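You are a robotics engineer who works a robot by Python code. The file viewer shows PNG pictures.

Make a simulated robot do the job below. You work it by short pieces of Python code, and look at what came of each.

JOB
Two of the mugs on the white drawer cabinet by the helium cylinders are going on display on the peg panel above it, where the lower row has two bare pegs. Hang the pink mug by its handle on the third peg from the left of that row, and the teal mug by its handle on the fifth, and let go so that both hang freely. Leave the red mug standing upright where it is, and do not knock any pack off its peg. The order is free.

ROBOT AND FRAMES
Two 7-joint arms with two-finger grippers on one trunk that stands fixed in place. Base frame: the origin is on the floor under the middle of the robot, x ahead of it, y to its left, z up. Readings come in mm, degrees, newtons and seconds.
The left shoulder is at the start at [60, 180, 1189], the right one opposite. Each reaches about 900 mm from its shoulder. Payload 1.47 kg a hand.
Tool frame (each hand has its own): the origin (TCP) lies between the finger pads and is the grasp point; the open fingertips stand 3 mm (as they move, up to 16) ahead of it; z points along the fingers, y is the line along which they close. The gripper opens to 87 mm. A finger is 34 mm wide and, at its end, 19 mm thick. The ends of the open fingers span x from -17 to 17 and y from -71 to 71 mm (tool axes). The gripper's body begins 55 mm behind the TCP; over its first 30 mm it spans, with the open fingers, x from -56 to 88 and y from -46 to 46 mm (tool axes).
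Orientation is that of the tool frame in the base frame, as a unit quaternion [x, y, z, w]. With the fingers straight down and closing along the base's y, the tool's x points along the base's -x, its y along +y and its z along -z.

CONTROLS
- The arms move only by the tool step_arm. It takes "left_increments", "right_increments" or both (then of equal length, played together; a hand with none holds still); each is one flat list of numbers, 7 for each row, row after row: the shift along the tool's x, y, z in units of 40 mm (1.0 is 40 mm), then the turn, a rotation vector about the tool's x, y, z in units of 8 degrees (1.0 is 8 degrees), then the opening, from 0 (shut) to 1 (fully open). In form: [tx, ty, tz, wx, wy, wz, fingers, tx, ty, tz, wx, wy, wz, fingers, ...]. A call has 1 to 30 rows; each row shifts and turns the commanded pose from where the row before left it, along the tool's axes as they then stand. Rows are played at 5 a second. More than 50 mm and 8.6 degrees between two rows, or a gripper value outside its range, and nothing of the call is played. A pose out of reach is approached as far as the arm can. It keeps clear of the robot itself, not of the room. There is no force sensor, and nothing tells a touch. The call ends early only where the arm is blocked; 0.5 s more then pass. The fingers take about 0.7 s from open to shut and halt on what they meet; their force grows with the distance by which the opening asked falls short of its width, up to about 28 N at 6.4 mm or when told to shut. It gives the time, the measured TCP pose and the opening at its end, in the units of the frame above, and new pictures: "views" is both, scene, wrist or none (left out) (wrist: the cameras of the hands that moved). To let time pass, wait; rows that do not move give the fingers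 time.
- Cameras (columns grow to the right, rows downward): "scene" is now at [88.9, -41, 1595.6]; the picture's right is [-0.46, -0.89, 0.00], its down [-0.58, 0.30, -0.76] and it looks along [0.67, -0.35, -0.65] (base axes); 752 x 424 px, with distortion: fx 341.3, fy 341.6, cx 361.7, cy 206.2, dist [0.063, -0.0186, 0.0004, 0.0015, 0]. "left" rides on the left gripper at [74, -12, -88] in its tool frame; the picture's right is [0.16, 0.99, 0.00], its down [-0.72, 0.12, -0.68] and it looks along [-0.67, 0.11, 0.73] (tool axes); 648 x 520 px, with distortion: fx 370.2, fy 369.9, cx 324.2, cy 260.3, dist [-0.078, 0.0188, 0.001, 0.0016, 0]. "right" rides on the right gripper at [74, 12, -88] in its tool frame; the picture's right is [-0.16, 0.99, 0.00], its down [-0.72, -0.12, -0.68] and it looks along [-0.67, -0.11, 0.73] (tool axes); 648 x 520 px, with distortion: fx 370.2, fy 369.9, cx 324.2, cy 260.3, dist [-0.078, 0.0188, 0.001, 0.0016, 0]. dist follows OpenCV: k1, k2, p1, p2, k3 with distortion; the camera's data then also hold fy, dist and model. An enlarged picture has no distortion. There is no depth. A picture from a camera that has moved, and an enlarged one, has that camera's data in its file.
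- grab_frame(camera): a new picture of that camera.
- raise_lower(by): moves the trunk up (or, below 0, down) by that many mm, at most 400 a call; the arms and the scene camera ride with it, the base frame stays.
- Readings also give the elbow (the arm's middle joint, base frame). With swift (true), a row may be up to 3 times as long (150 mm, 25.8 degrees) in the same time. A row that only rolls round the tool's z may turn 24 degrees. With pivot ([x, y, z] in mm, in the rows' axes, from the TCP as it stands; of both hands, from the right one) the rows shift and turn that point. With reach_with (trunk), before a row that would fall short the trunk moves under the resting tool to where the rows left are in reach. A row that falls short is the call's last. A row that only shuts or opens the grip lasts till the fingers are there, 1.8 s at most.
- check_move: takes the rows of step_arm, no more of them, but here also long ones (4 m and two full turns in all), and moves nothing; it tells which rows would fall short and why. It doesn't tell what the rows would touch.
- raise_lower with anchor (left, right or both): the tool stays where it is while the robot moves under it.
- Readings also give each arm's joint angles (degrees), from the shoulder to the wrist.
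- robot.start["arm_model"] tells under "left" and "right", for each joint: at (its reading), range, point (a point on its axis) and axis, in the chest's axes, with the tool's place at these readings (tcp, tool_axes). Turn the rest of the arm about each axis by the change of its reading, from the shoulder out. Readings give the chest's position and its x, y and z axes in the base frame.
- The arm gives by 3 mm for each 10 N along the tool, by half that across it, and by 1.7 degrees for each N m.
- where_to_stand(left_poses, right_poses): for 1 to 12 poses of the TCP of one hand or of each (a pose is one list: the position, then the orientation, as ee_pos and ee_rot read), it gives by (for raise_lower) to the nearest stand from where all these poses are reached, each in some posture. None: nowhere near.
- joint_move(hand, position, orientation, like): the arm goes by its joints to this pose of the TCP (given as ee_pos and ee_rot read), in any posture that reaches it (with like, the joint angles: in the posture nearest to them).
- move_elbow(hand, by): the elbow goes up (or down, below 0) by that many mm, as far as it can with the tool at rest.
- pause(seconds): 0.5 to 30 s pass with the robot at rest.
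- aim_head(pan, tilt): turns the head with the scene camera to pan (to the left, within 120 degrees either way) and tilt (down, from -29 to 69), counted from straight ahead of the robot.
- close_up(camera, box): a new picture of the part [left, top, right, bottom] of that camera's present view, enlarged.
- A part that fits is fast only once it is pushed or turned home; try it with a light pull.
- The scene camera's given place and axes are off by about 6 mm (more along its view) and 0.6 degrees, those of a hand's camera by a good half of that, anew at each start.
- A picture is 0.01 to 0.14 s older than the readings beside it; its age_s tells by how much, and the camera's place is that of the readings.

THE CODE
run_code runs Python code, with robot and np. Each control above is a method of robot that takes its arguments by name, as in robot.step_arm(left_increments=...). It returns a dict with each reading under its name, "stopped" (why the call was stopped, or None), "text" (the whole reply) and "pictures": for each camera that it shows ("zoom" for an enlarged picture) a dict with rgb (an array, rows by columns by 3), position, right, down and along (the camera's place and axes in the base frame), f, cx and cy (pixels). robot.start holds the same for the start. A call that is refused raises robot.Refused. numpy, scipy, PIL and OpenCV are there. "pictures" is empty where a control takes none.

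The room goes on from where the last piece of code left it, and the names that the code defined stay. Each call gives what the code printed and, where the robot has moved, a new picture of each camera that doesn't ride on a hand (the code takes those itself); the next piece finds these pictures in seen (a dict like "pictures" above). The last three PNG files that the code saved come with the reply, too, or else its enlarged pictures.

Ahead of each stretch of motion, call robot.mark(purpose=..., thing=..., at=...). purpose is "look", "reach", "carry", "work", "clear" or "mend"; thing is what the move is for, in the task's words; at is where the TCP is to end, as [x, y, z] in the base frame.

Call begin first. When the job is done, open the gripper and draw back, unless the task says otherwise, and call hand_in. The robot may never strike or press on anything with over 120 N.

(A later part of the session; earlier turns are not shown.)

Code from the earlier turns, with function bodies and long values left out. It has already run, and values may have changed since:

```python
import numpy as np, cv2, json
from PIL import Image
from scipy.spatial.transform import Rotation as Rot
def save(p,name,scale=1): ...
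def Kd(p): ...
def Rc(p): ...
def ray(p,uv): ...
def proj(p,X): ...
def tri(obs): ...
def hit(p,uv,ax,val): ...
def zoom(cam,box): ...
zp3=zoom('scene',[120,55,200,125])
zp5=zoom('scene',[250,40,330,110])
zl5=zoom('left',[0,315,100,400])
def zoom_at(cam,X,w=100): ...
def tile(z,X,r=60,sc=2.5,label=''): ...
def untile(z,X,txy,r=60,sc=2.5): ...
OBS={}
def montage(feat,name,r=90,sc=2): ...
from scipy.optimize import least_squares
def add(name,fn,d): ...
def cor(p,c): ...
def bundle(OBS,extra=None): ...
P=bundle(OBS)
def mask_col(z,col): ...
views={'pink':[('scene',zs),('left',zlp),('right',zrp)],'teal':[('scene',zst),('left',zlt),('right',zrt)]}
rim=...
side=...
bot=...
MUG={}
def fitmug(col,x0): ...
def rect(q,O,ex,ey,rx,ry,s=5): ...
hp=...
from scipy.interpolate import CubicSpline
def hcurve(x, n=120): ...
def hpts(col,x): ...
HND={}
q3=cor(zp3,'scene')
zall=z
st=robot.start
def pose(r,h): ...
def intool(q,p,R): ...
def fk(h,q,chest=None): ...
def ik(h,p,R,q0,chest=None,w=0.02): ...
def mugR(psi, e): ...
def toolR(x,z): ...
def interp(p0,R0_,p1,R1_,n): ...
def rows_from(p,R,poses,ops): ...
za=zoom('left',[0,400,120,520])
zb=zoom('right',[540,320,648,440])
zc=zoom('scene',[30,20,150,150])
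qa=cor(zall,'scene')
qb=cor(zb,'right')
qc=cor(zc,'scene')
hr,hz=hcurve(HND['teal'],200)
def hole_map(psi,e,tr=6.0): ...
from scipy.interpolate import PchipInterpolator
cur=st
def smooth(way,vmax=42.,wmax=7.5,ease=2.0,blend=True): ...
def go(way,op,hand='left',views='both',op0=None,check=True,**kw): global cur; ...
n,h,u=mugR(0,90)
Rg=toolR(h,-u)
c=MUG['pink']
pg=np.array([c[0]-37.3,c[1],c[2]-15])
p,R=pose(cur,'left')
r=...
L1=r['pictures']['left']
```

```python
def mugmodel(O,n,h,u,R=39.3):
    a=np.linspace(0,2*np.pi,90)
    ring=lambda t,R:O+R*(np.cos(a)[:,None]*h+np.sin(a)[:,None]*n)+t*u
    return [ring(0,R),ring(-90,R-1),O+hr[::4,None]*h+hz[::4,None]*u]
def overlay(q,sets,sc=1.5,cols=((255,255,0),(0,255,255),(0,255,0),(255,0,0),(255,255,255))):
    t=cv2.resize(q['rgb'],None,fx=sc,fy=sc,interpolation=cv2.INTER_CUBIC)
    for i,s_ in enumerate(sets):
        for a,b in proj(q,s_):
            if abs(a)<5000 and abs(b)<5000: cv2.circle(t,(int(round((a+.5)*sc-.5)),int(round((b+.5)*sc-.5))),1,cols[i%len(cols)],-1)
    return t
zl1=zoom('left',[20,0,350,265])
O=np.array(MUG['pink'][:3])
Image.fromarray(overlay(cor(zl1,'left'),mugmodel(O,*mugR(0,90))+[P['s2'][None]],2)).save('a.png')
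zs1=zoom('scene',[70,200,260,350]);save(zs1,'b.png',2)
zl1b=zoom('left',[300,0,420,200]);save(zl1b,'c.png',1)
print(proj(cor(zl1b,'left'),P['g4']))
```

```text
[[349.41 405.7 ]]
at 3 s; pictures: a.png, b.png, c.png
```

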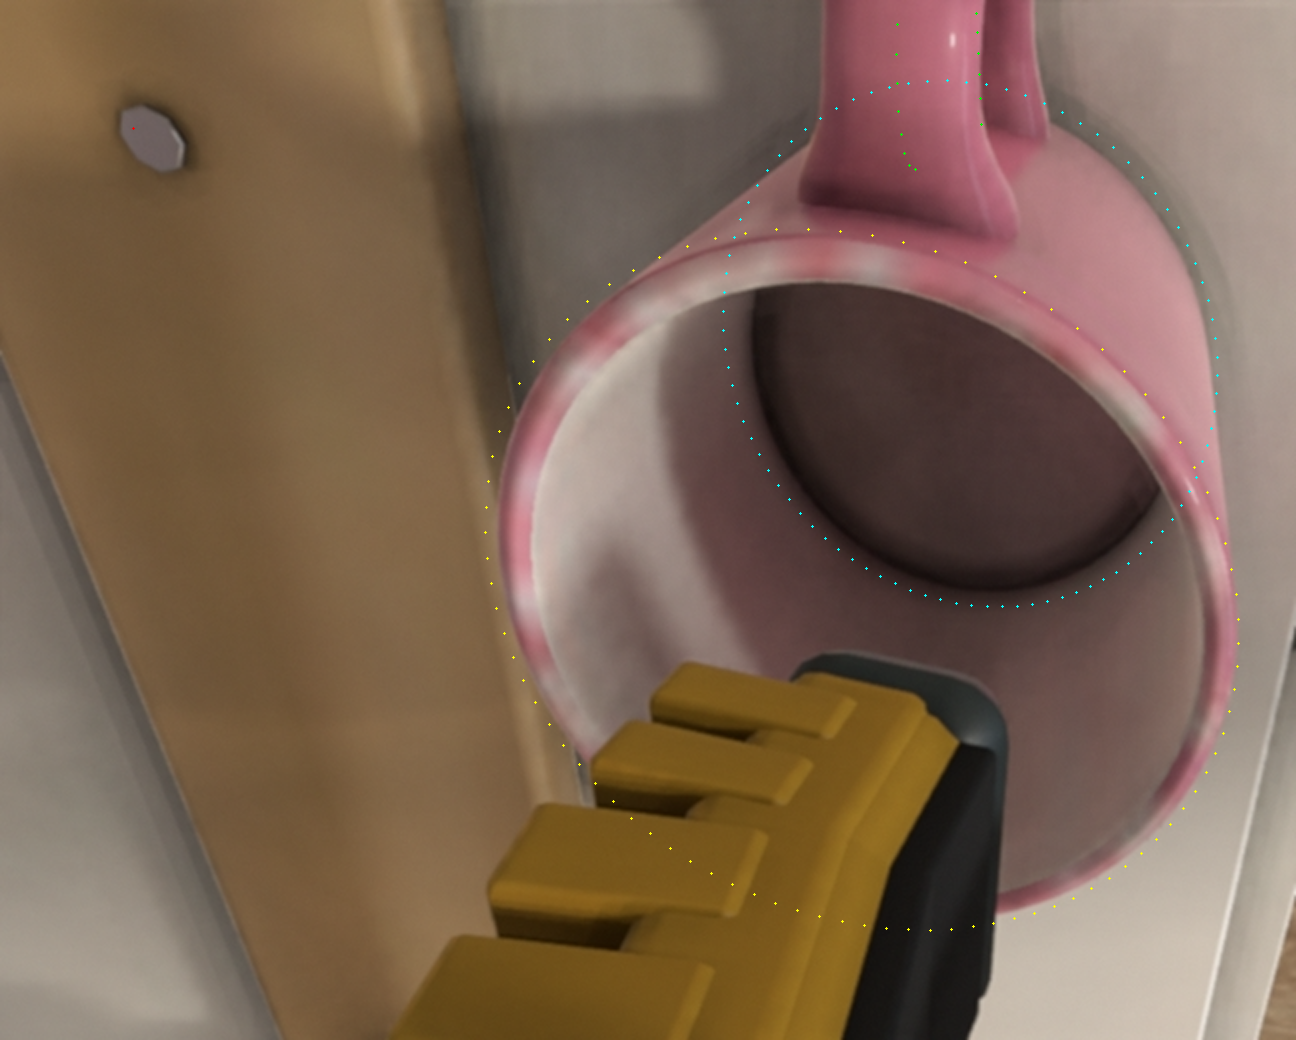

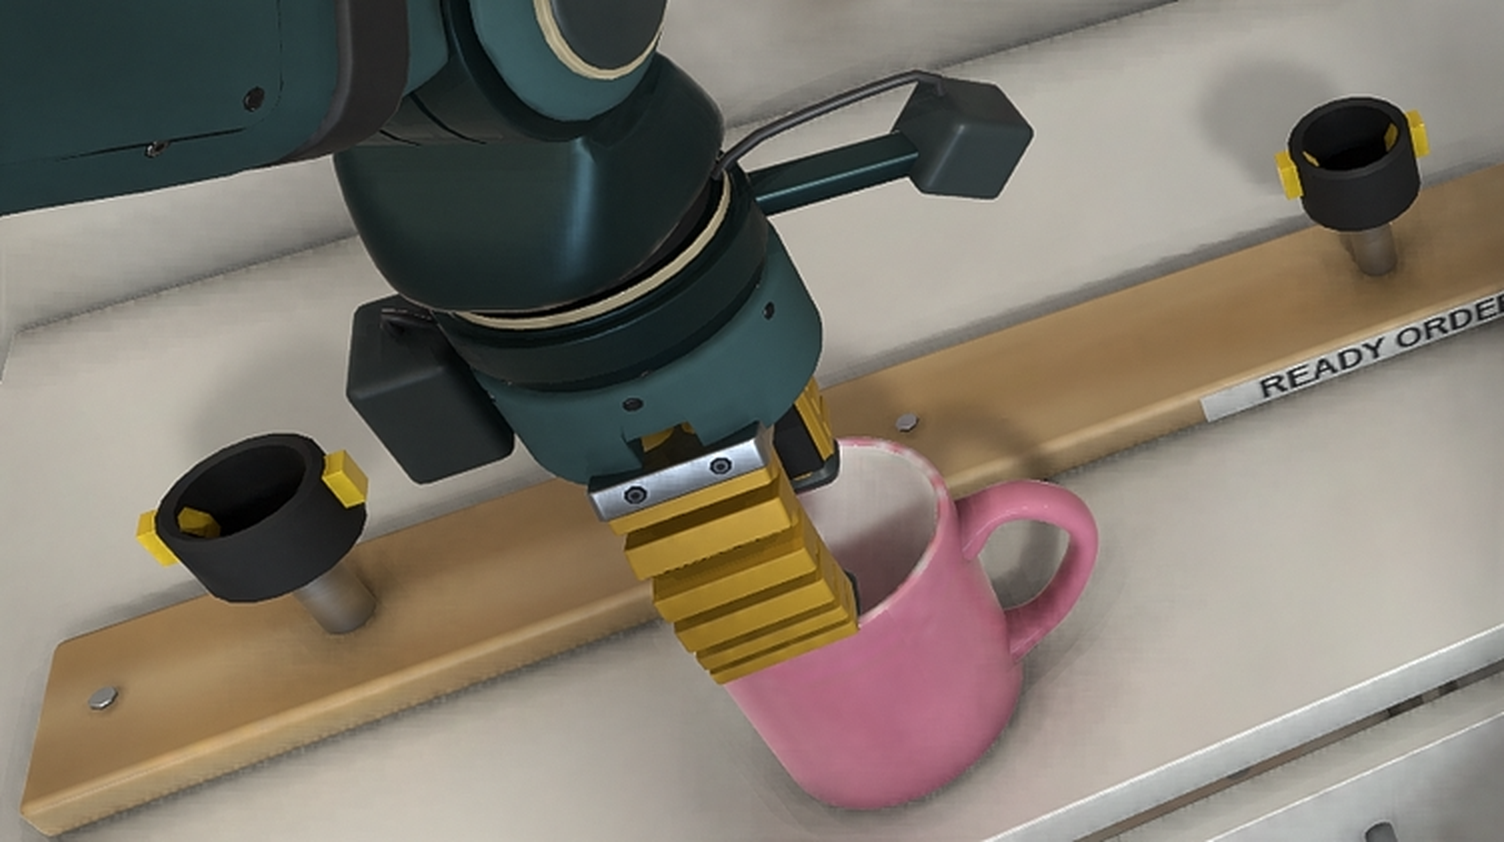

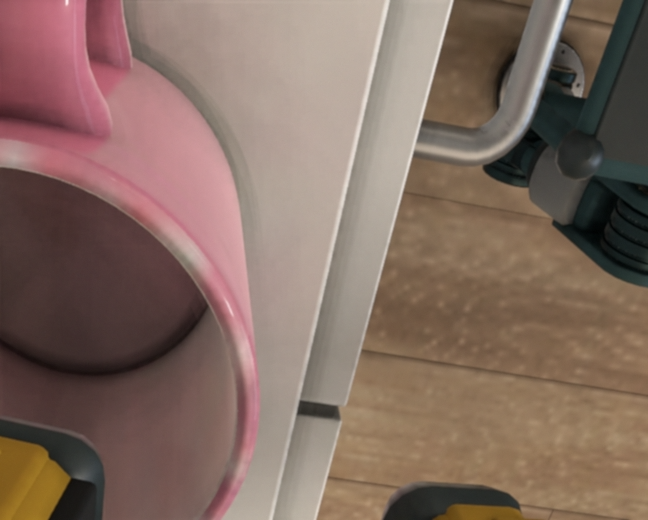

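```python
OBS['s2'].append(('left',zl1,(76,68.7)));OBS['g4'].append(('left',zl1b,(347,405)))
P=bundle(OBS)
views['pink'].append(('left',zl1))
rim['pink'].append([(a/2,b/2) for a,b in [(499,530),(520,410),(580,325),(680,260),(820,234),(960,263),(1090,345),(1180,455),(1228,565),(1235,650),(1205,770),(1110,868),(1010,912),(520,650),(580,748)]])
side['pink'].append([(740/2,197/2),(1214/2,400/2)]);bot['pink'].append([(1100/2,155/2),(1160/2,218/2)])
MUG['pink']=fitmug('pink',MUG['pink']);MUG['teal']=fitmug('teal',MUG['teal'])
q=cor(zl1,'left');zt=MUG['pink'][2];c=MUG['pink']
for u_ in [(532,540),(830,281),(1203,620)]:
    X=hit(q,np.array(u_)/2,2,zt);print('inner r',np.hypot(*(X[:2]-c[:2])))
for u_ in [(826,5),(984,5),(820,100),(985,100),(802,195),(1016,235)]:
    print(hit(q,np.array(u_)/2,2,zt-13)-c[:3])
```

```text
s1 [ 650.89  306.82 1021.08] [1.08 0.91 2.3 ] [array([0.2, 0.2]), array([0.2, 0.2])]
s2 [ 650.33   57.15 1021.02] [0.8  0.84 2.29] [array([-0.1, -0.1]), array([-0. ,  0.1]), array([ 0.7, -0.2]), array([-0. , -0.1])]
s3 [ 649.76 -302.8  1021.07] [1.35 1.32 2.29] [array([-0.1,  0.3]), array([-0. ,  0.1]), array([-0.1,  0. ])]
s4 [ 649.31 -553.07 1021.07] [2.   2.01 2.3 ] [array([-0.3,  0.2]), array([-0.2,  0.1])]
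tip5 [ 732.59 -247.68 1339.78] [1.91 1.48 2.29] [array([ 0.2, -0.4]), array([ 0.2, -0.8])]
plabel [ 770.53   82.09 1290.66] [1.26 1.01 2.32] [array([ 0.5, -2. ]), array([ 0.9, -0.3]), array([-0.1, -0.6])]
ros1 [ 769.19 -369.78 1156.84] [1.72 1.47 2.34] [array([-0.7, -0.2]), array([ 0. , -0.3]), array([-0.4,  0.1])]
ros2 [ 769.39 -348.71 1156.68] [2.06 1.81 2.53] [array([-0.1,  0.4]), array([-0.1,  0.2])]
ros3 [ 768.76 -375.61 1163.45] [3.03 1.73 3.09] [array([-0.1, -0. ]), array([-0.1, -0. ])]
ros4 [ 768.58 -396.43 1163.32] [3.16 1.85 3.16] [array([-0.5, -0.2]), array([-0.4, -0.2])]
g1 [ 462.69 -120.35  977.41] [0.82 0.87 2.16] [array([-1.2,  2.3]), array([-1.5,  1.1]), array([-0.2, -0.2])]
g2 [ 462.65 -124.36  977.45] [0.83 0.87 2.16] [array([-0.5,  2. ]), array([-0.6,  0.3]), array([-0.1,  0.5])]
g3 [ 462.29 -366.91  977.38] [1.35 1.38 2.16] [array([ 0.3, -1.3]), array([ 0.5, -0.9]), array([0.1, 0.4])]
g4 [463.04 121.86 977.34] [0.57 0.57 2.11] [array([ 2.5, -0.2]), array([ 0.5, -0. ]), array([0.6, 0.2]), array([-0. ,  0.2])]
{'scene': array([ 7.73, -0.58, -3.85,  0.45, -0.41, -0.23]), 'left': array([ 0.69, -0.26,  2.36,  0.08,  0.05,  0.16]), 'right': array([-1.26, -0.68, -3.14,  0.12, -0.03,  0.01])}
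pink [ 541.84   75.82 1095.44   39.58 1005.87   38.29] [ 0.2  0.5 -0.2  0.5  0.5  1.1  0.8  0.2  0.1  0.1 -0.   0.1  0.4  1.4 -0.3 -0.6  0.  -0.3  0.1  0.1 -0.4  0.  -0.4 -0.1 -0.6 -0.   0.2  0.6 -1.6 -1.5  0.1
  0.1  0.4 -0.1 -0.8  0.2  0.5  0.  -0.9 -0.2  0.1 -0.2  0.7  0.5 -0.7  0.   0.1 -0.9 -0.7 -1.  -0.3  0.3 -0.4 -0.   0.1  0.3  0.1  0.1  0.3  0.3  0.  -0.2
  0.2  0.2  0.5 -0.1  0.   0.5  0.  -0.8 -1.2 -0.5 -0.3 -1.6]
teal [ 541.1  -244.64 1095.41   39.78 1004.59   37.66] [-0.   0.2  0.1 -0.3 -0.2  0.4  1.   0.6  0.2  0.1 -0.9 -0.5 -1.5  0.1 -0.3  0.2  0.  -0.4  0.4  0.4  0.4  0.6  0.4  0.7  0.1  0.2  0.   0.3  0.2  0.6 -0.9
 -1.1 -0.4 -1.7  0.1  1.4  0.5 -0.4 -0.  -0.   0.4 -0.1  0.1 -0.4  0.4  0.2  0.4  0.2  0.3  0.1  0.1 -1.3 -1.7 -1.  -2.1 -0.2 -0.3 -0.1 -0.5 -0.9 -3.2]
inner r 36.39407243565088
inner r 36.0687834461811
inner r 36.238983006684066
[  6.75 -54.99 -13.  ]
[ -7.35 -57.24 -13.  ]
[  7.5  -47.64 -13.  ]
[ -7.81 -50.08 -13.  ]
[  9.47 -39.49 -13.  ]
[-11.45 -39.32 -13.  ]
at 3 s; pictures: none, as the robot has not moved
```

```python
c=MUG['pink'];pg=np.array([c[0]-38.0,c[1],c[2]-15])
robot.mark(purpose='reach',thing='pink mug',at=[float(v) for v in pg])
p,R=pose(cur,'left')
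ps=smooth([(p,R),(pg,Rg)],vmax=28,ease=1.5)
rows=rows_from(p,R,ps,list(np.linspace(.4,.3,len(ps))))+[0,0,0,0,0,0,0.0]
cur=robot.step_arm(left_increments=rows,views='both');print(cur['text'])
L2=cur['pictures']['left'];save(L2,'a.png',1.5)
zs2=zoom('scene',[90,240,260,360]);save(zs2,'b.png',1.5)
```

```text
clock: 5.0
left_ee_pos: [504.1, 76.4, 1082.8]
left_ee_rot: [0.707, -0.707, 0.001, -0.001]
left_opening: 0.1
left_joint angles: [-28.5, 33.2, -16.0, 109.9, -15.6, 44.0, 116.5]
left_elbow: [264.9, 185.0, 1491.2]
right_ee_pos: [400.3, -235.2, 1476.1]
right_ee_rot: [0.0, 1.0, 0.0, 0.001]
right_opening: 86.9
right_joint angles: [-15.2, -0.1, 3.0, 78.4, -19.9, 107.1, 13.2]
right_elbow: [94.1, -294.7, 1537.7]
left joints allow a turn about the tool's z of: [330.0, -120.0]
trunk travel left (down, up): [-189.0, 41.0]
chest position: [30.2, 1.2, 1188.2]
chest axes: [[1.0, 0.0, 0.0002], [0.0, 1.0, -0.0001], [-0.0002, 0.0001, 1.0]]
head pan, tilt: [-27.5, 40.8]
at 5 s; pictures: scene, a.png, b.png
```

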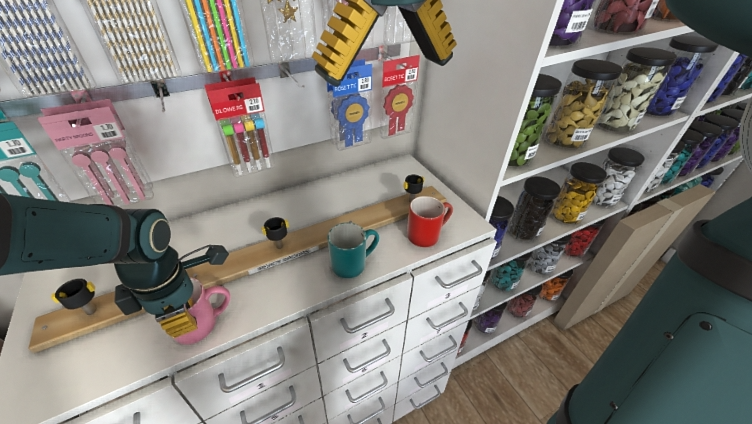

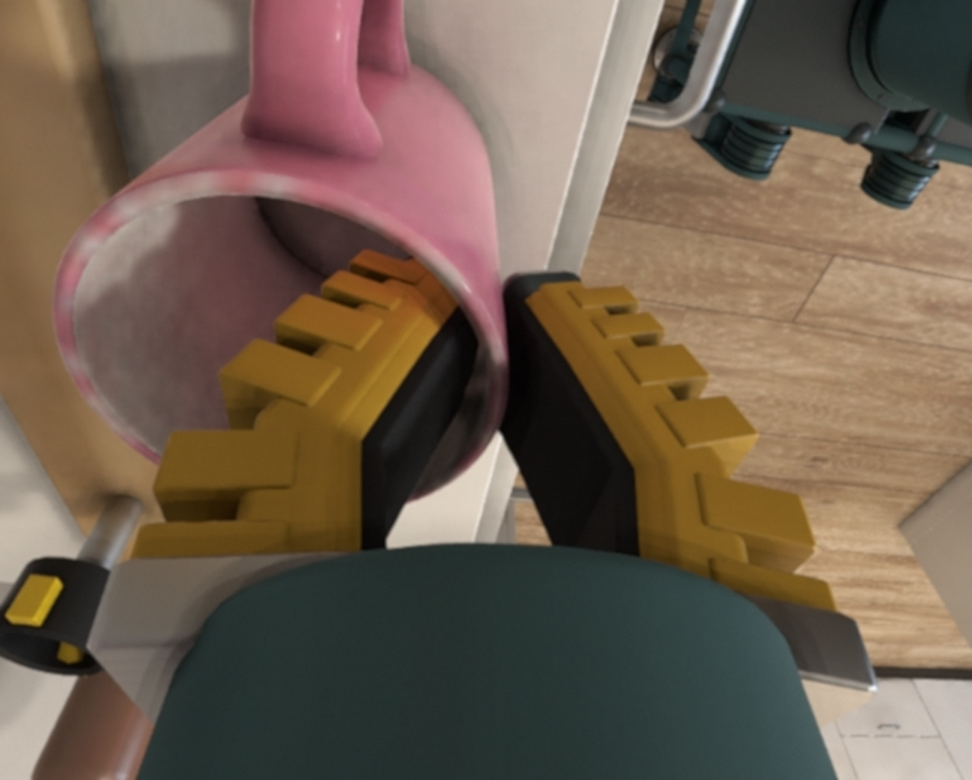

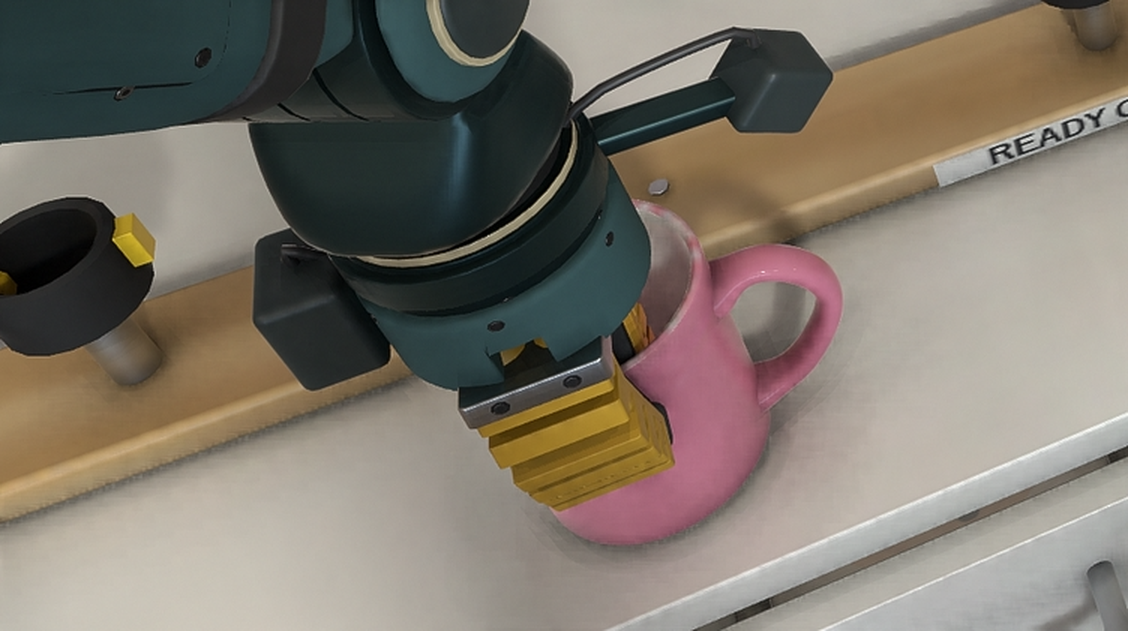

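```python
p,R=pose(cur,'left');t2=intool(cor(L2,'left'),p,R)
for u_ in [(362,545),(362,440),(415,372),(462,312),(638,545),(636,468),(575,380),(527,298),(508,282)]:
    print(u_,hit(t2,np.array(u_)/1.5,0,17))
z2=zoom('left',[220,140,440,370]);save(z2,'a.png',2)
Image.fromarray(overlay(cor(L2,'left'),mugmodel(np.array(MUG['pink'][:3]),*mugR(0,90),R=39.7),1.5)).save('b.png')
```

```text
(362, 545) [ 17.   -18.37 -51.91]
(362, 440) [ 17.   -20.84 -36.04]
(415, 372) [ 17.   -15.05 -21.03]
(462, 312) [17.   -8.22 -3.3 ]
(638, 545) [ 17.    15.37 -48.76]
(636, 468) [ 17.    17.7  -36.05]
(575, 380) [ 17.    10.89 -18.41]
(527, 298) [17.    4.17  4.18]
(508, 282) [17.    0.61  9.07]
at 5 s; pictures: a.png, b.png
```

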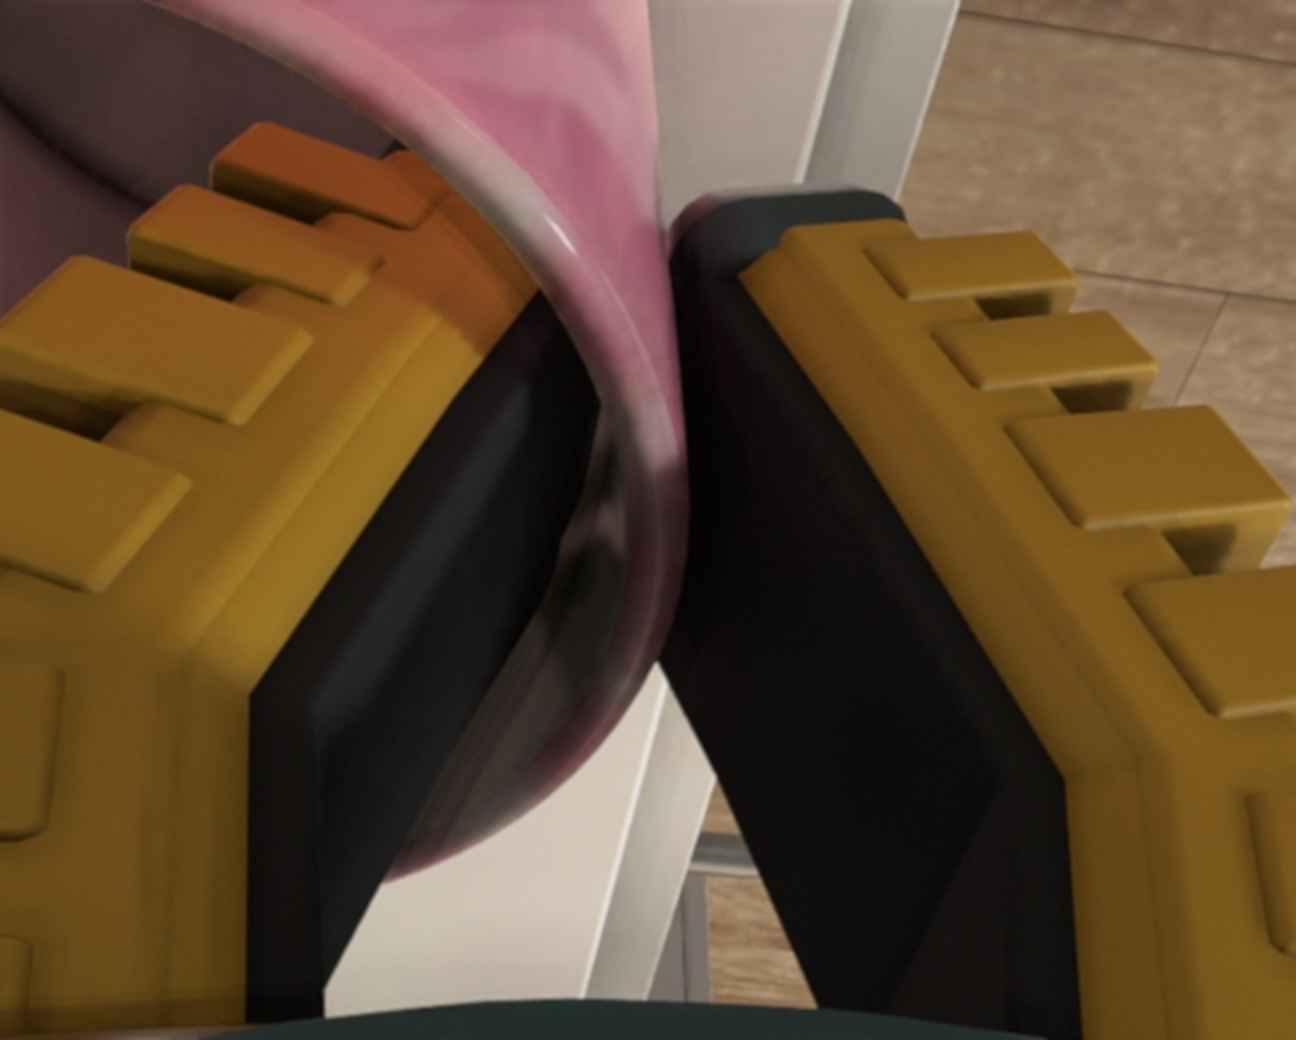

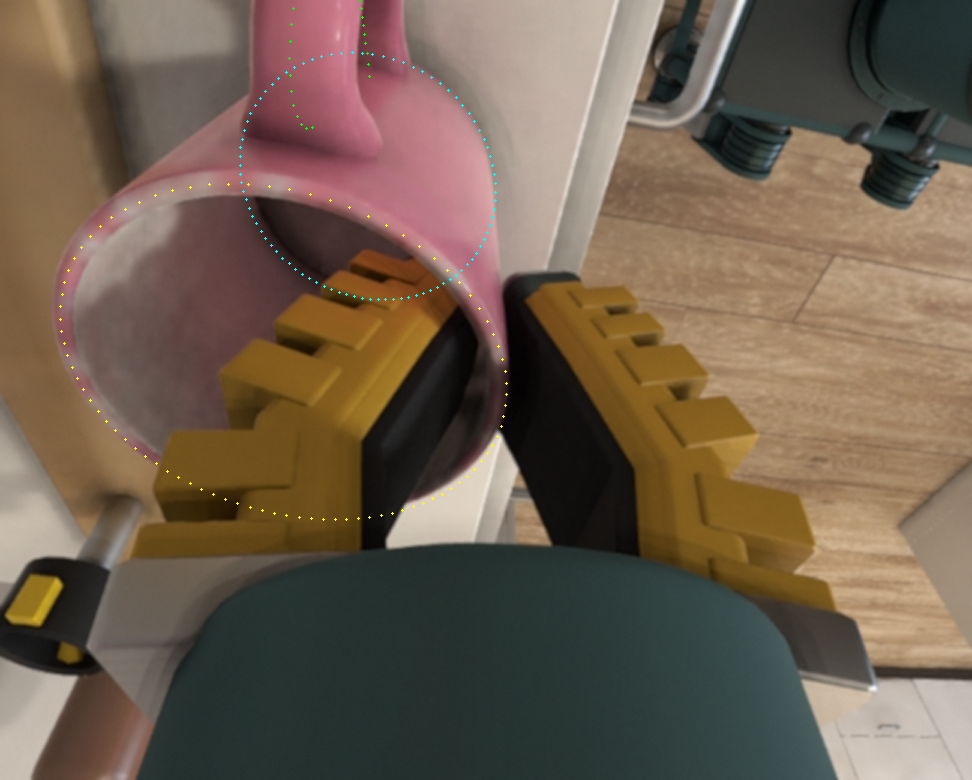

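```python
robot.mark(purpose='carry',thing='pink mug',at=[725,10,1295])
p,R=pose(cur,'left')
r=go([(p+[2,0,40],Rg)],0.0,vmax=20,ease=1.5)
L3=r['pictures']['left'];save(L3,'a.png',1.5)
zs3=zoom('scene',[90,220,260,360]);save(zs3,'b.png',1.5)
```

```text
4 rows; stopped None pos [ 506.5   74.6 1123.4] err [ 0.4 -1.8  0.6] [ 0.16  0.32 -0.08] open 0.2 q [-30.0, 30.1, -15.8, 107.2, -14.9, 50.5, 116.1] elbow [250.8, 188.8, 1505.2] chest [30.4, 1.1, 1188.2]
at 6 s; pictures: scene, a.png, b.png
```

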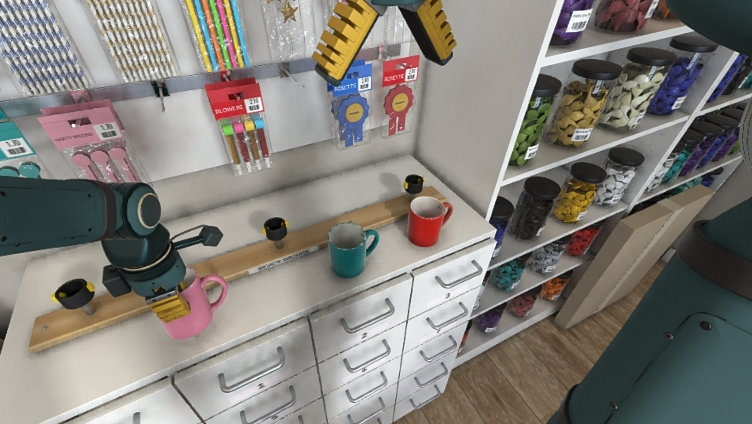

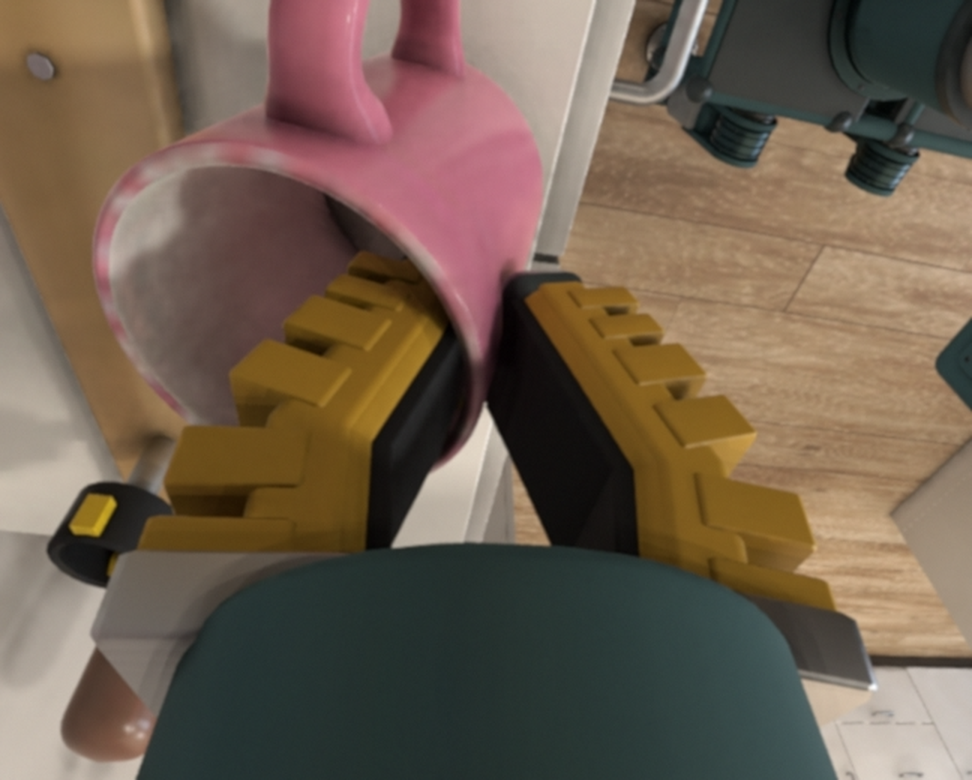

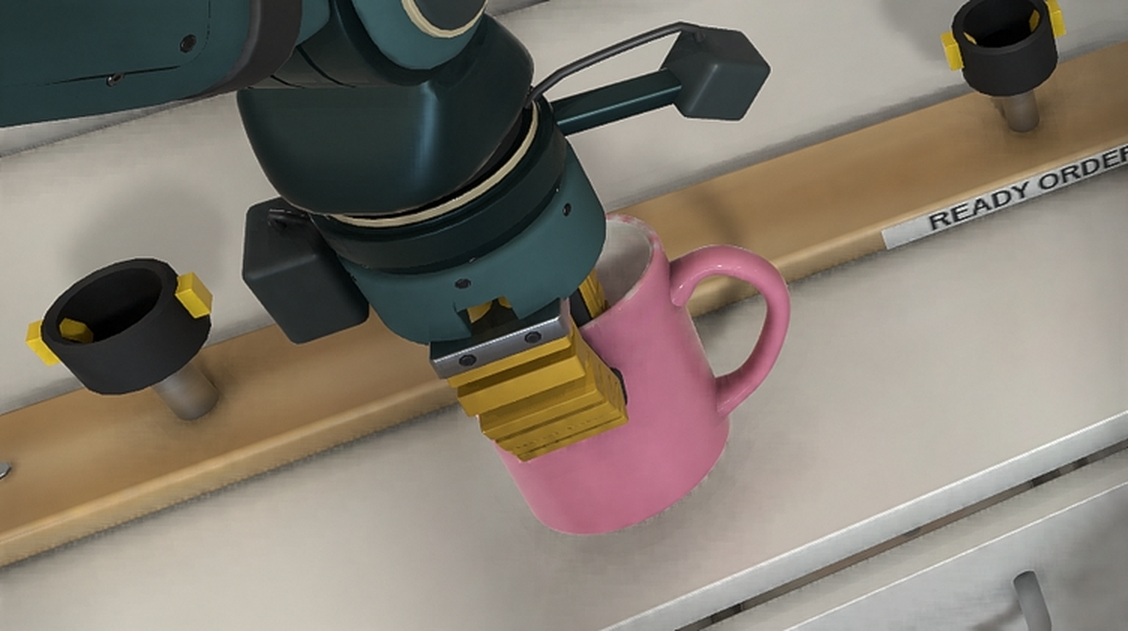

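```python
# mug frame: x=h (to the handle), y=n, z=u (up); origin at the rim's centre. right-handed: h x n = u
def M_up(col): 
    n,h,u=mugR(0,90); return np.array(MUG[col][:3]),np.c_[h,n,u]
ANG=np.radians(np.linspace(-100,100,11));AA=np.radians(np.linspace(-100,100,160))
def hline(hx):
    rr=CubicSpline(ANG,hx[2:])(AA); return np.c_[42+rr*np.cos(AA),0*AA,-42+rr*np.sin(AA)]
def mugres(O,RM,obs,hx,C=None):
    C=hline(hx) if C is None else C; r=[]
    for q,kind,pts in obs:
        for uv in pts:
            o,v=ray(q,uv);o=RM.T@(o-O);v=RM.T@v
            if kind in('rim','inner','bot'):
                z,Rr,tr={'rim':(-1.2,38.0,1.8),'inner':(-1.2,38.0,1.8),'bot':(-87.5,35.5,4.0)}[kind]
                a=np.linspace(0,2*np.pi,400);ring=np.c_[Rr*np.cos(a),Rr*np.sin(a),z+0*a]
                d=np.linalg.norm(np.cross(ring-o,v),axis=1).min()
                X=o+v*(z-o[2])/v[2];ins=np.hypot(*X[:2])<Rr
                sd=-d if ins else d
                r.append(sd-tr if kind!='inner' else sd+tr)
            elif kind=='side':
                nn=np.array([-v[1],v[0]])/np.hypot(*v[:2]);r.append(abs(nn@o[:2])-39.7)
            else:
                k=np.array([1,hx[0]/hx[1],1]);o2=o*k;v2=v*k;v2/=np.linalg.norm(v2)
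                r.append(np.linalg.norm(np.cross(C-o2,v2),axis=1).min()-hx[0])
    return np.array(r)
def sc_(pts,s): return [((a+.5)/s-.5,(b+.5)/s-.5) for a,b in pts]
qL=cor(L3,'left');qS=cor(zs3,'scene')
obs3=[(qL,'rim',sc_([(94,258),(100,215),(125,175),(160,152),(105,330),(135,372),(180,415)],1.5)),
(qL,'inner',sc_([(110,265),(125,208),(160,178),(230,166),(300,184),(370,224),(425,280),(455,330)],1.5)),
(qL,'side',sc_([(220,122),(522,275),(535,235)],1.5)),(qL,'bot',sc_([(543,190),(525,125),(490,83)],1.5)),
(qL,'h',sc_([(270,5),(270,60),(367,5),(360,50),(401,5),(458,5)],1.5)),
(qS,'h',sc_([(690,252),(720,245),(765,260),(789,305),(780,355),(750,395),(695,288),(720,276),(755,285),(768,315),(757,352),(730,373)],1.5)),
(qS,'bot',sc_([(590,534),(650,518),(700,480),(728,435),(545,525)],1.5)),(qS,'side',sc_([(515,485)],1.5)),(qS,'rim',sc_([(620,215),(650,228)],1.5))]
obs0={col:[(cor(z,c),'h',us) for (c,z),us in zip(views[col],hp[col])] for col in hp}
obs0['pink'].append((cor(zl1,'left'),'h',sc_([(826,5),(984,5),(822,70)],2)))
p,R=pose(cur,'left');Ou,Ru=M_up('pink')
def unpack(x): return Ou+[0,0,40]+x[:3],Rot.from_rotvec(np.radians(x[3:6])).as_matrix()@Ru
def res(x):
    hx=x[8:];C=hline(hx);r=[mugres(*unpack(x),obs3,hx,C)]
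    for i,col in enumerate(hp):
        O_,R_=M_up(col);r.append(mugres(O_,Rot.from_euler('z',x[6+i],degrees=True).as_matrix()@R_,obs0[col],hx,C))
    return np.r_[np.concatenate(r),np.diff(hx[2:],2)*0.05]
x0=np.r_[5,0,-10,0,16,0,0,0,4.5,7.3,np.interp(ANG,np.radians(np.linspace(-100,100,9)),HND['teal'][2:])]
s=least_squares(res,x0,loss='soft_l1',f_scale=.5,diff_step=None,x_scale=1.0);print(s.x,np.round(s.fun,1))
HX=s.x[8:];O3,R3=unpack(s.x)
inO,inR=R.T@(O3-p),R.T@R3;print('in tool',inO,inR)
HC=hline(HX);print(HC[::10].T)
def mm(O,RM):
    a=np.linspace(0,2*np.pi,90);ring=lambda t,Rr:np.c_[Rr*np.cos(a),Rr*np.sin(a),t+0*a]
    return [O+x@RM.T for x in (ring(0,39.7),ring(-90,38),HC[::4])]
Image.fromarray(overlay(qL,mm(O3,R3),1.5)).save('a.png');Image.fromarray(overlay(qS,mm(O3,R3),1.5)).save('b.png')
```

```text
[ 5.49 -2.4  -9.54 -0.93 11.85 -2.96 -0.31  0.78  0.14 25.12 35.25 33.56 30.52 31.05 25.95 33.5  33.82 36.5  31.89 27.07 20.4 ] [-0.5 -0.4 -0.2  0.   0.9  0.3 -0.3  0.5  0.3  0.2  0.1 -0.1 -0.1 -0.2  0.  -0.3  0.1  0.3  0.1 -0.8 -1.4 -0.1  0.1 -0.1 -0.   0.1 -0.1 -0.   0.1 -0.  -0.1
 -0.   0.1 -0.   0.  -0.  -0.   0.   0.   0.5  1.3  0.5 -0.  -0.4 -1.   0.1  0.1  0.  -0.  -0.  -0.1 -0.1  0.   0.  -0.  -0.   0.   0.1  0.1 -0.1  0.1 -0.1
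 -0.1 -0.1  0.  -0.   0.1 -0.1 -0.   0.1 -0.1  0.  -0.1 -0.1  0.1  0.1  0.   0.2 -0.  -0.  -0.1  0.   0.   0.2  0.  -0.  -0.  -0.   0.   0.2 -0.1  0.1  0.
 -0.  -0.  -0.  -0.1 -0.1  0.1 -0.  -0.1 -0.1 -0.  -0.   0.1  0.1 -0.  -0.  -0.1 -0.1  0.   0.1 -0.1  0.1  0.  -0.  -0.  -0.1  0.2 -0.3  0.6 -0.4  0.1 -0.4
 -0.  -0.1]
in tool [  1.11 -40.82  -2.73] [[ 1.    0.05 -0.01]
 [ 0.05 -0.98 -0.2 ]
 [-0.02  0.2  -0.98]]
[[ 35.88  43.57  50.48  56.23  62.26  66.19  65.89  69.72  75.66  75.09  73.08  70.6   63.82  55.79  48.72  42.57]
 [ -0.    -0.    -0.    -0.    -0.    -0.    -0.    -0.     0.     0.     0.     0.     0.     0.     0.     0.  ]
 [-76.72 -76.92 -73.31 -69.06 -65.88 -60.3  -52.9  -47.87 -41.63 -34.23 -26.98 -19.36 -15.1  -14.32 -14.84 -17.26]]
at 6 s; pictures: a.png, b.png
```

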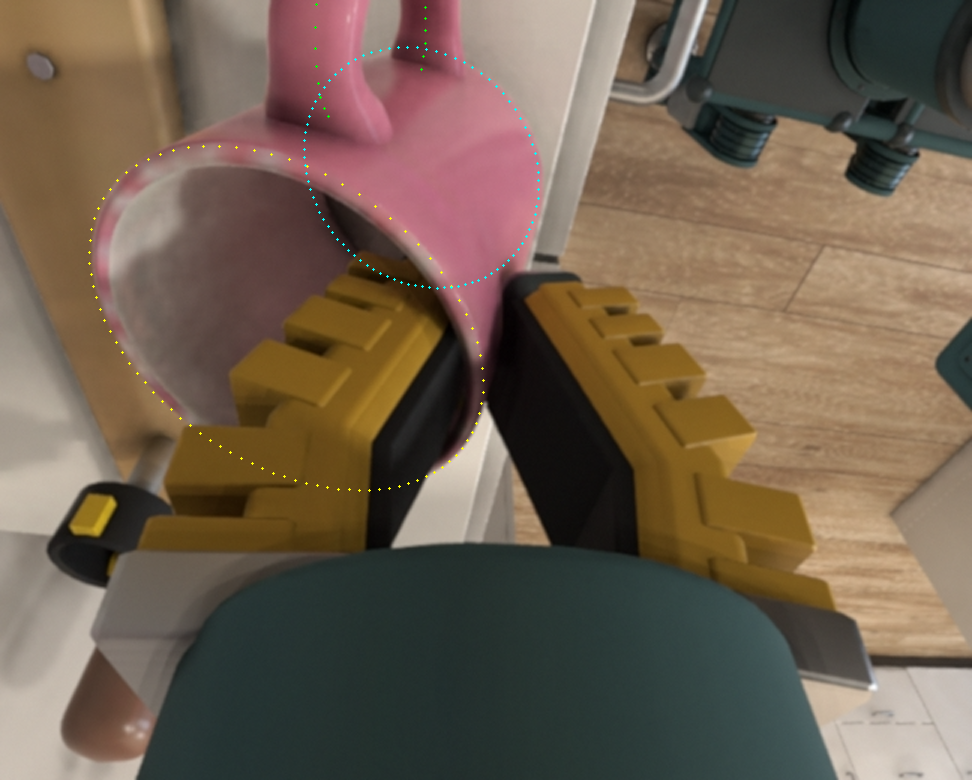

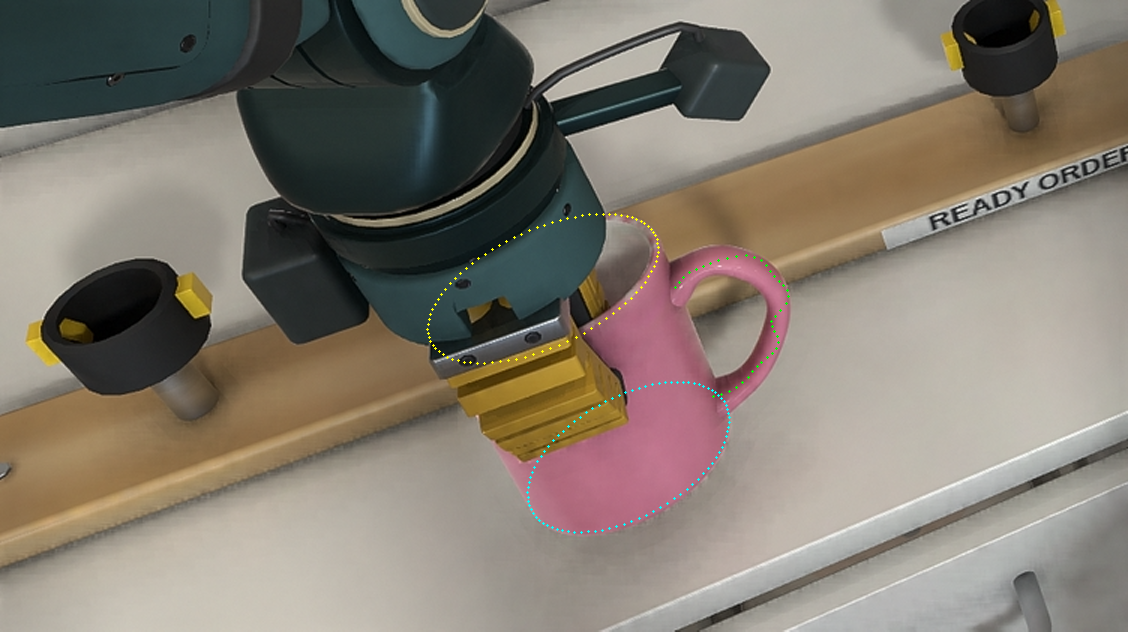

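```python
def res2(y): return res(np.r_[y[:8],4.6,7.2,y[8:]])
s=least_squares(res2,np.r_[5.5,-2.4,-9.5,-1,12,-2,0,0,x0[10:]],loss='soft_l1',f_scale=.5);print(s.x,np.round(s.fun,1))
HX=np.r_[4.6,7.2,s.x[8:]];O3,R3=unpack(s.x);HC=hline(HX);print(HC[::10].T)
inO,inR=R.T@(O3-p),R.T@R3;print('in tool',inO,inR)
Image.fromarray(overlay(qS,mm(O3,R3),1.5)).save('b.png')
q5=cor(zp5,'scene');ql5=cor(zl5,'left');q3=cor(zp3,'scene')
print('bend',tri([(ql5,(97,124)),(q5,(447,287))])[0],'tip5',P['tip5'],'tip3',hit(q3,(389,332),2,P['tip5'][2]))
print('plate',tri([(ql5,(296,460)),(q5,(303,131))])[0],tri([(ql5,(190,455)),(q5,(368,120))])[0])
for u_ in [(180,242),(270,362)]: print('L',hit(ql5,u_,1,-249))
for u_ in [(400,236),(347,183)]: print('S',hit(q5,u_,1,-249))
def MR(psi,e):
    n,h,u=mugR(psi,e);return np.c_[h,n,u]
def surf():
    T=np.gradient(HC,axis=0);T/=np.linalg.norm(T,axis=1)[:,None];N=np.c_[T[:,2],0*T[:,0],-T[:,0]]
    H=np.concatenate([HC+HX[0]*np.cos(a)*N+HX[1]*np.sin(a)*np.array([0,1,0]) for a in np.linspace(0,2*np.pi,24,endpoint=False)])
    W=np.array([[39.7*np.cos(a),39.7*np.sin(a),t] for a in np.linspace(-np.pi,np.pi,120) for t in np.linspace(-91,0,46)])
    return H,W
SH,SW=surf()
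from scipy.spatial import cKDTree
def hole(RM):
    T=cKDTree((np.r_[SH,SW]@RM.T)[:,1:]);g=np.array([[a,0,b] for a in np.arange(45,62,.5) for b in np.arange(-55,-28,.5)])
    d=T.query((g@RM.T)[:,1:])[0];i=d.argmax();return g[i],d[i]
for psi in (0,15,20,25): 
    RM=MR(psi,20);Rt=RM@inR.T;g,d=hole(RM);O=np.array([780,2.7,1330])-RM@g;pt=O-Rt@inO
    print(psi,g,round(d,1),'tcp',pt,'tool z',Rt[:,2],'peg2 tip in tool',Rt.T@(np.array([732.6,127.5,1340])-pt),'max y of mug',(O+SW@RM.T)[:,1].max())
```

```text
[ 5.51 -2.51 -9.59 -1.15 11.93 -3.61 -0.14 -0.09 42.71 32.96 30.7  27.8  27.73 28.9  30.67 31.8  31.84 28.03 17.34] [-0.5 -0.4 -0.3 -0.1  1.   0.4 -0.1  0.5  0.3  0.1  0.1 -0.1 -0.1 -0.2  0.1 -0.4  0.1  0.2 -0.  -1.1 -1.7 -0.1  0.  -0.3 -0.2 -0.6  0.1  0.5  0.2 -0.  -0.3
  0.   0.6  0.8  0.2 -0.7 -1.  -0.9  0.5  0.5  1.2  0.3 -0.3 -0.3 -0.8  0.   0.  -0.1 -0.3  0.1  0.1  0.3  0.  -0.  -0.1 -0.3  0.   0.   0.1  0.2  0.7 -0.4
  0.3 -0.4 -0.3 -0.1  0.5  0.  -0.3  0.   0.2  0.7  0.5 -0.3 -0.5 -0.6  0.1 -0.   0.2  0.4  0.4  2.3 -0.1  0.  -0.1 -4.1  0.2 -0.2 -0.1  0.3  0.3  0.3  0.
  0.8  0.2 -0.  -0.3 -0.4  0.1  0.1  0.   0.1 -0.2 -0.1 -0.   0.2 -0.7 -0.3 -0.3 -0.1  0.1  0.6  0.4  0.5 -0.  -0.2 -0.1  0.4 -0.   0.1  0.1  0.  -0.  -0.1
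 -0.2 -0.3]
[[ 34.58  43.58  50.4   56.4   60.85  64.    67.06  69.51  70.95  71.29  69.99  66.88  62.23  56.06  49.02  42.56]
 [ -0.    -0.    -0.    -0.    -0.    -0.    -0.    -0.     0.     0.     0.     0.     0.     0.     0.     0.  ]
 [-84.06 -77.05 -73.01 -69.39 -64.21 -58.64 -53.43 -47.82 -41.68 -35.13 -28.48 -22.3  -17.07 -13.77 -13.63 -17.6 ]]
in tool [  1.23 -40.83  -2.69] [[ 1.    0.06 -0.02]
 [ 0.06 -0.98 -0.2 ]
 [-0.03  0.2  -0.98]]
bend [ 749.3  -249.48 1329.44] tip5 [ 732.59 -247.68 1339.78] tip3 [ 732.1     2.5  1339.78]
plate [ 861.79 -236.92 1349.86] [ 862.57 -261.59 1350.02]
L [ 794.56 -249.   1330.57]
L [ 849.7  -249.   1330.74]
S [ 795.71 -249.   1331.66]
S [ 856.71 -249.   1331.22]
0 [ 53.    0.  -39.5] 13.3 tcp [ 740.54   47.37 1291.04] tool z [ 0.2  -0.91 -0.36] peg2 tip in tool [ 16.54  -9.7  -92.27] max y of mug 71.52312580733287
15 [ 53.5   0.  -36. ] 13.2 tcp [ 731.13   32.62 1289.37] tool z [ 0.43 -0.83 -0.36] peg2 tip in tool [ 16.28 -45.22 -96.22] max y of mug 69.70804236881047
20 [ 53.5   0.  -36.5] 13.0 tcp [ 728.55   28.69 1289.54] tool z [ 0.5  -0.79 -0.36] peg2 tip in tool [ 16.79 -56.62 -94.01] max y of mug 70.7517442708659
25 [ 53.5   0.  -37. ] 12.8 tcp [ 726.28   24.53 1289.72] tool z [ 0.57 -0.74 -0.36] peg2 tip in tool [ 17.66 -67.83 -90.87] max y of mug 71.60031541473093
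at 6 s; pictures: b.png
```

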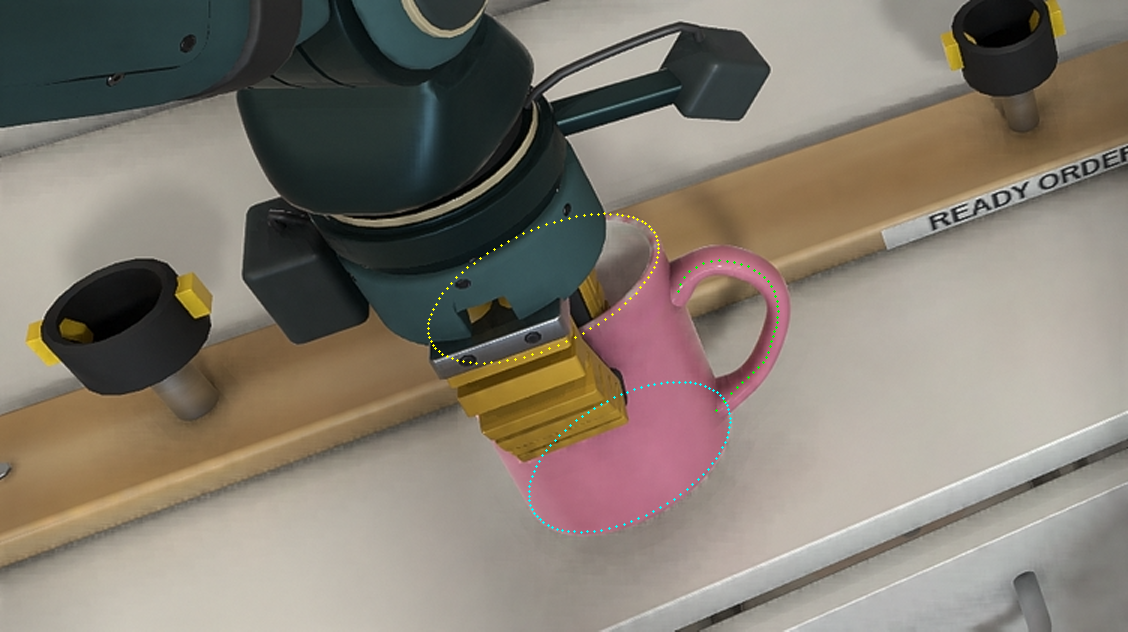

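```python
RMf=MR(25,20);G=np.array([53.5,0,-37.])
def tool_for(pt,RM,g=None):
    g=G if g is None else g
    Rt=RM@inR.T; return np.array(pt,float)-RM@g-Rt@inO,Rt
pre=tool_for([675,2.5,1338],RMf);print(pre[0])
p,R=pose(cur,'left')
mid=(np.array([545,52,1235.]),Rot.from_rotvec(0.55*Rot.from_matrix(pre[1]@R.T).as_rotvec()).as_matrix()@R)
r=go([mid,pre],0.0,vmax=30,wmax=6,ease=2.5)
L4=r['pictures']['left'];save(L4,'a.png',1.5)
zs4=zoom('scene',[60,50,240,220]);save(zs4,'b.png',2)
```

```text
[ 621.28   24.33 1297.72]
16 rows; stopped None pos [ 620.1   24.5 1296.7] err [-1.18  0.17 -1.02] [-0.02 -0.14  0.49] open 0.2 q [3.7, 21.0, 15.9, 105.5, 72.5, 23.9, 66.9] elbow [225.5, 290.4, 1493.3] chest [30.6, 1.2, 1188.2]
at 10 s; pictures: scene, a.png, b.png
```

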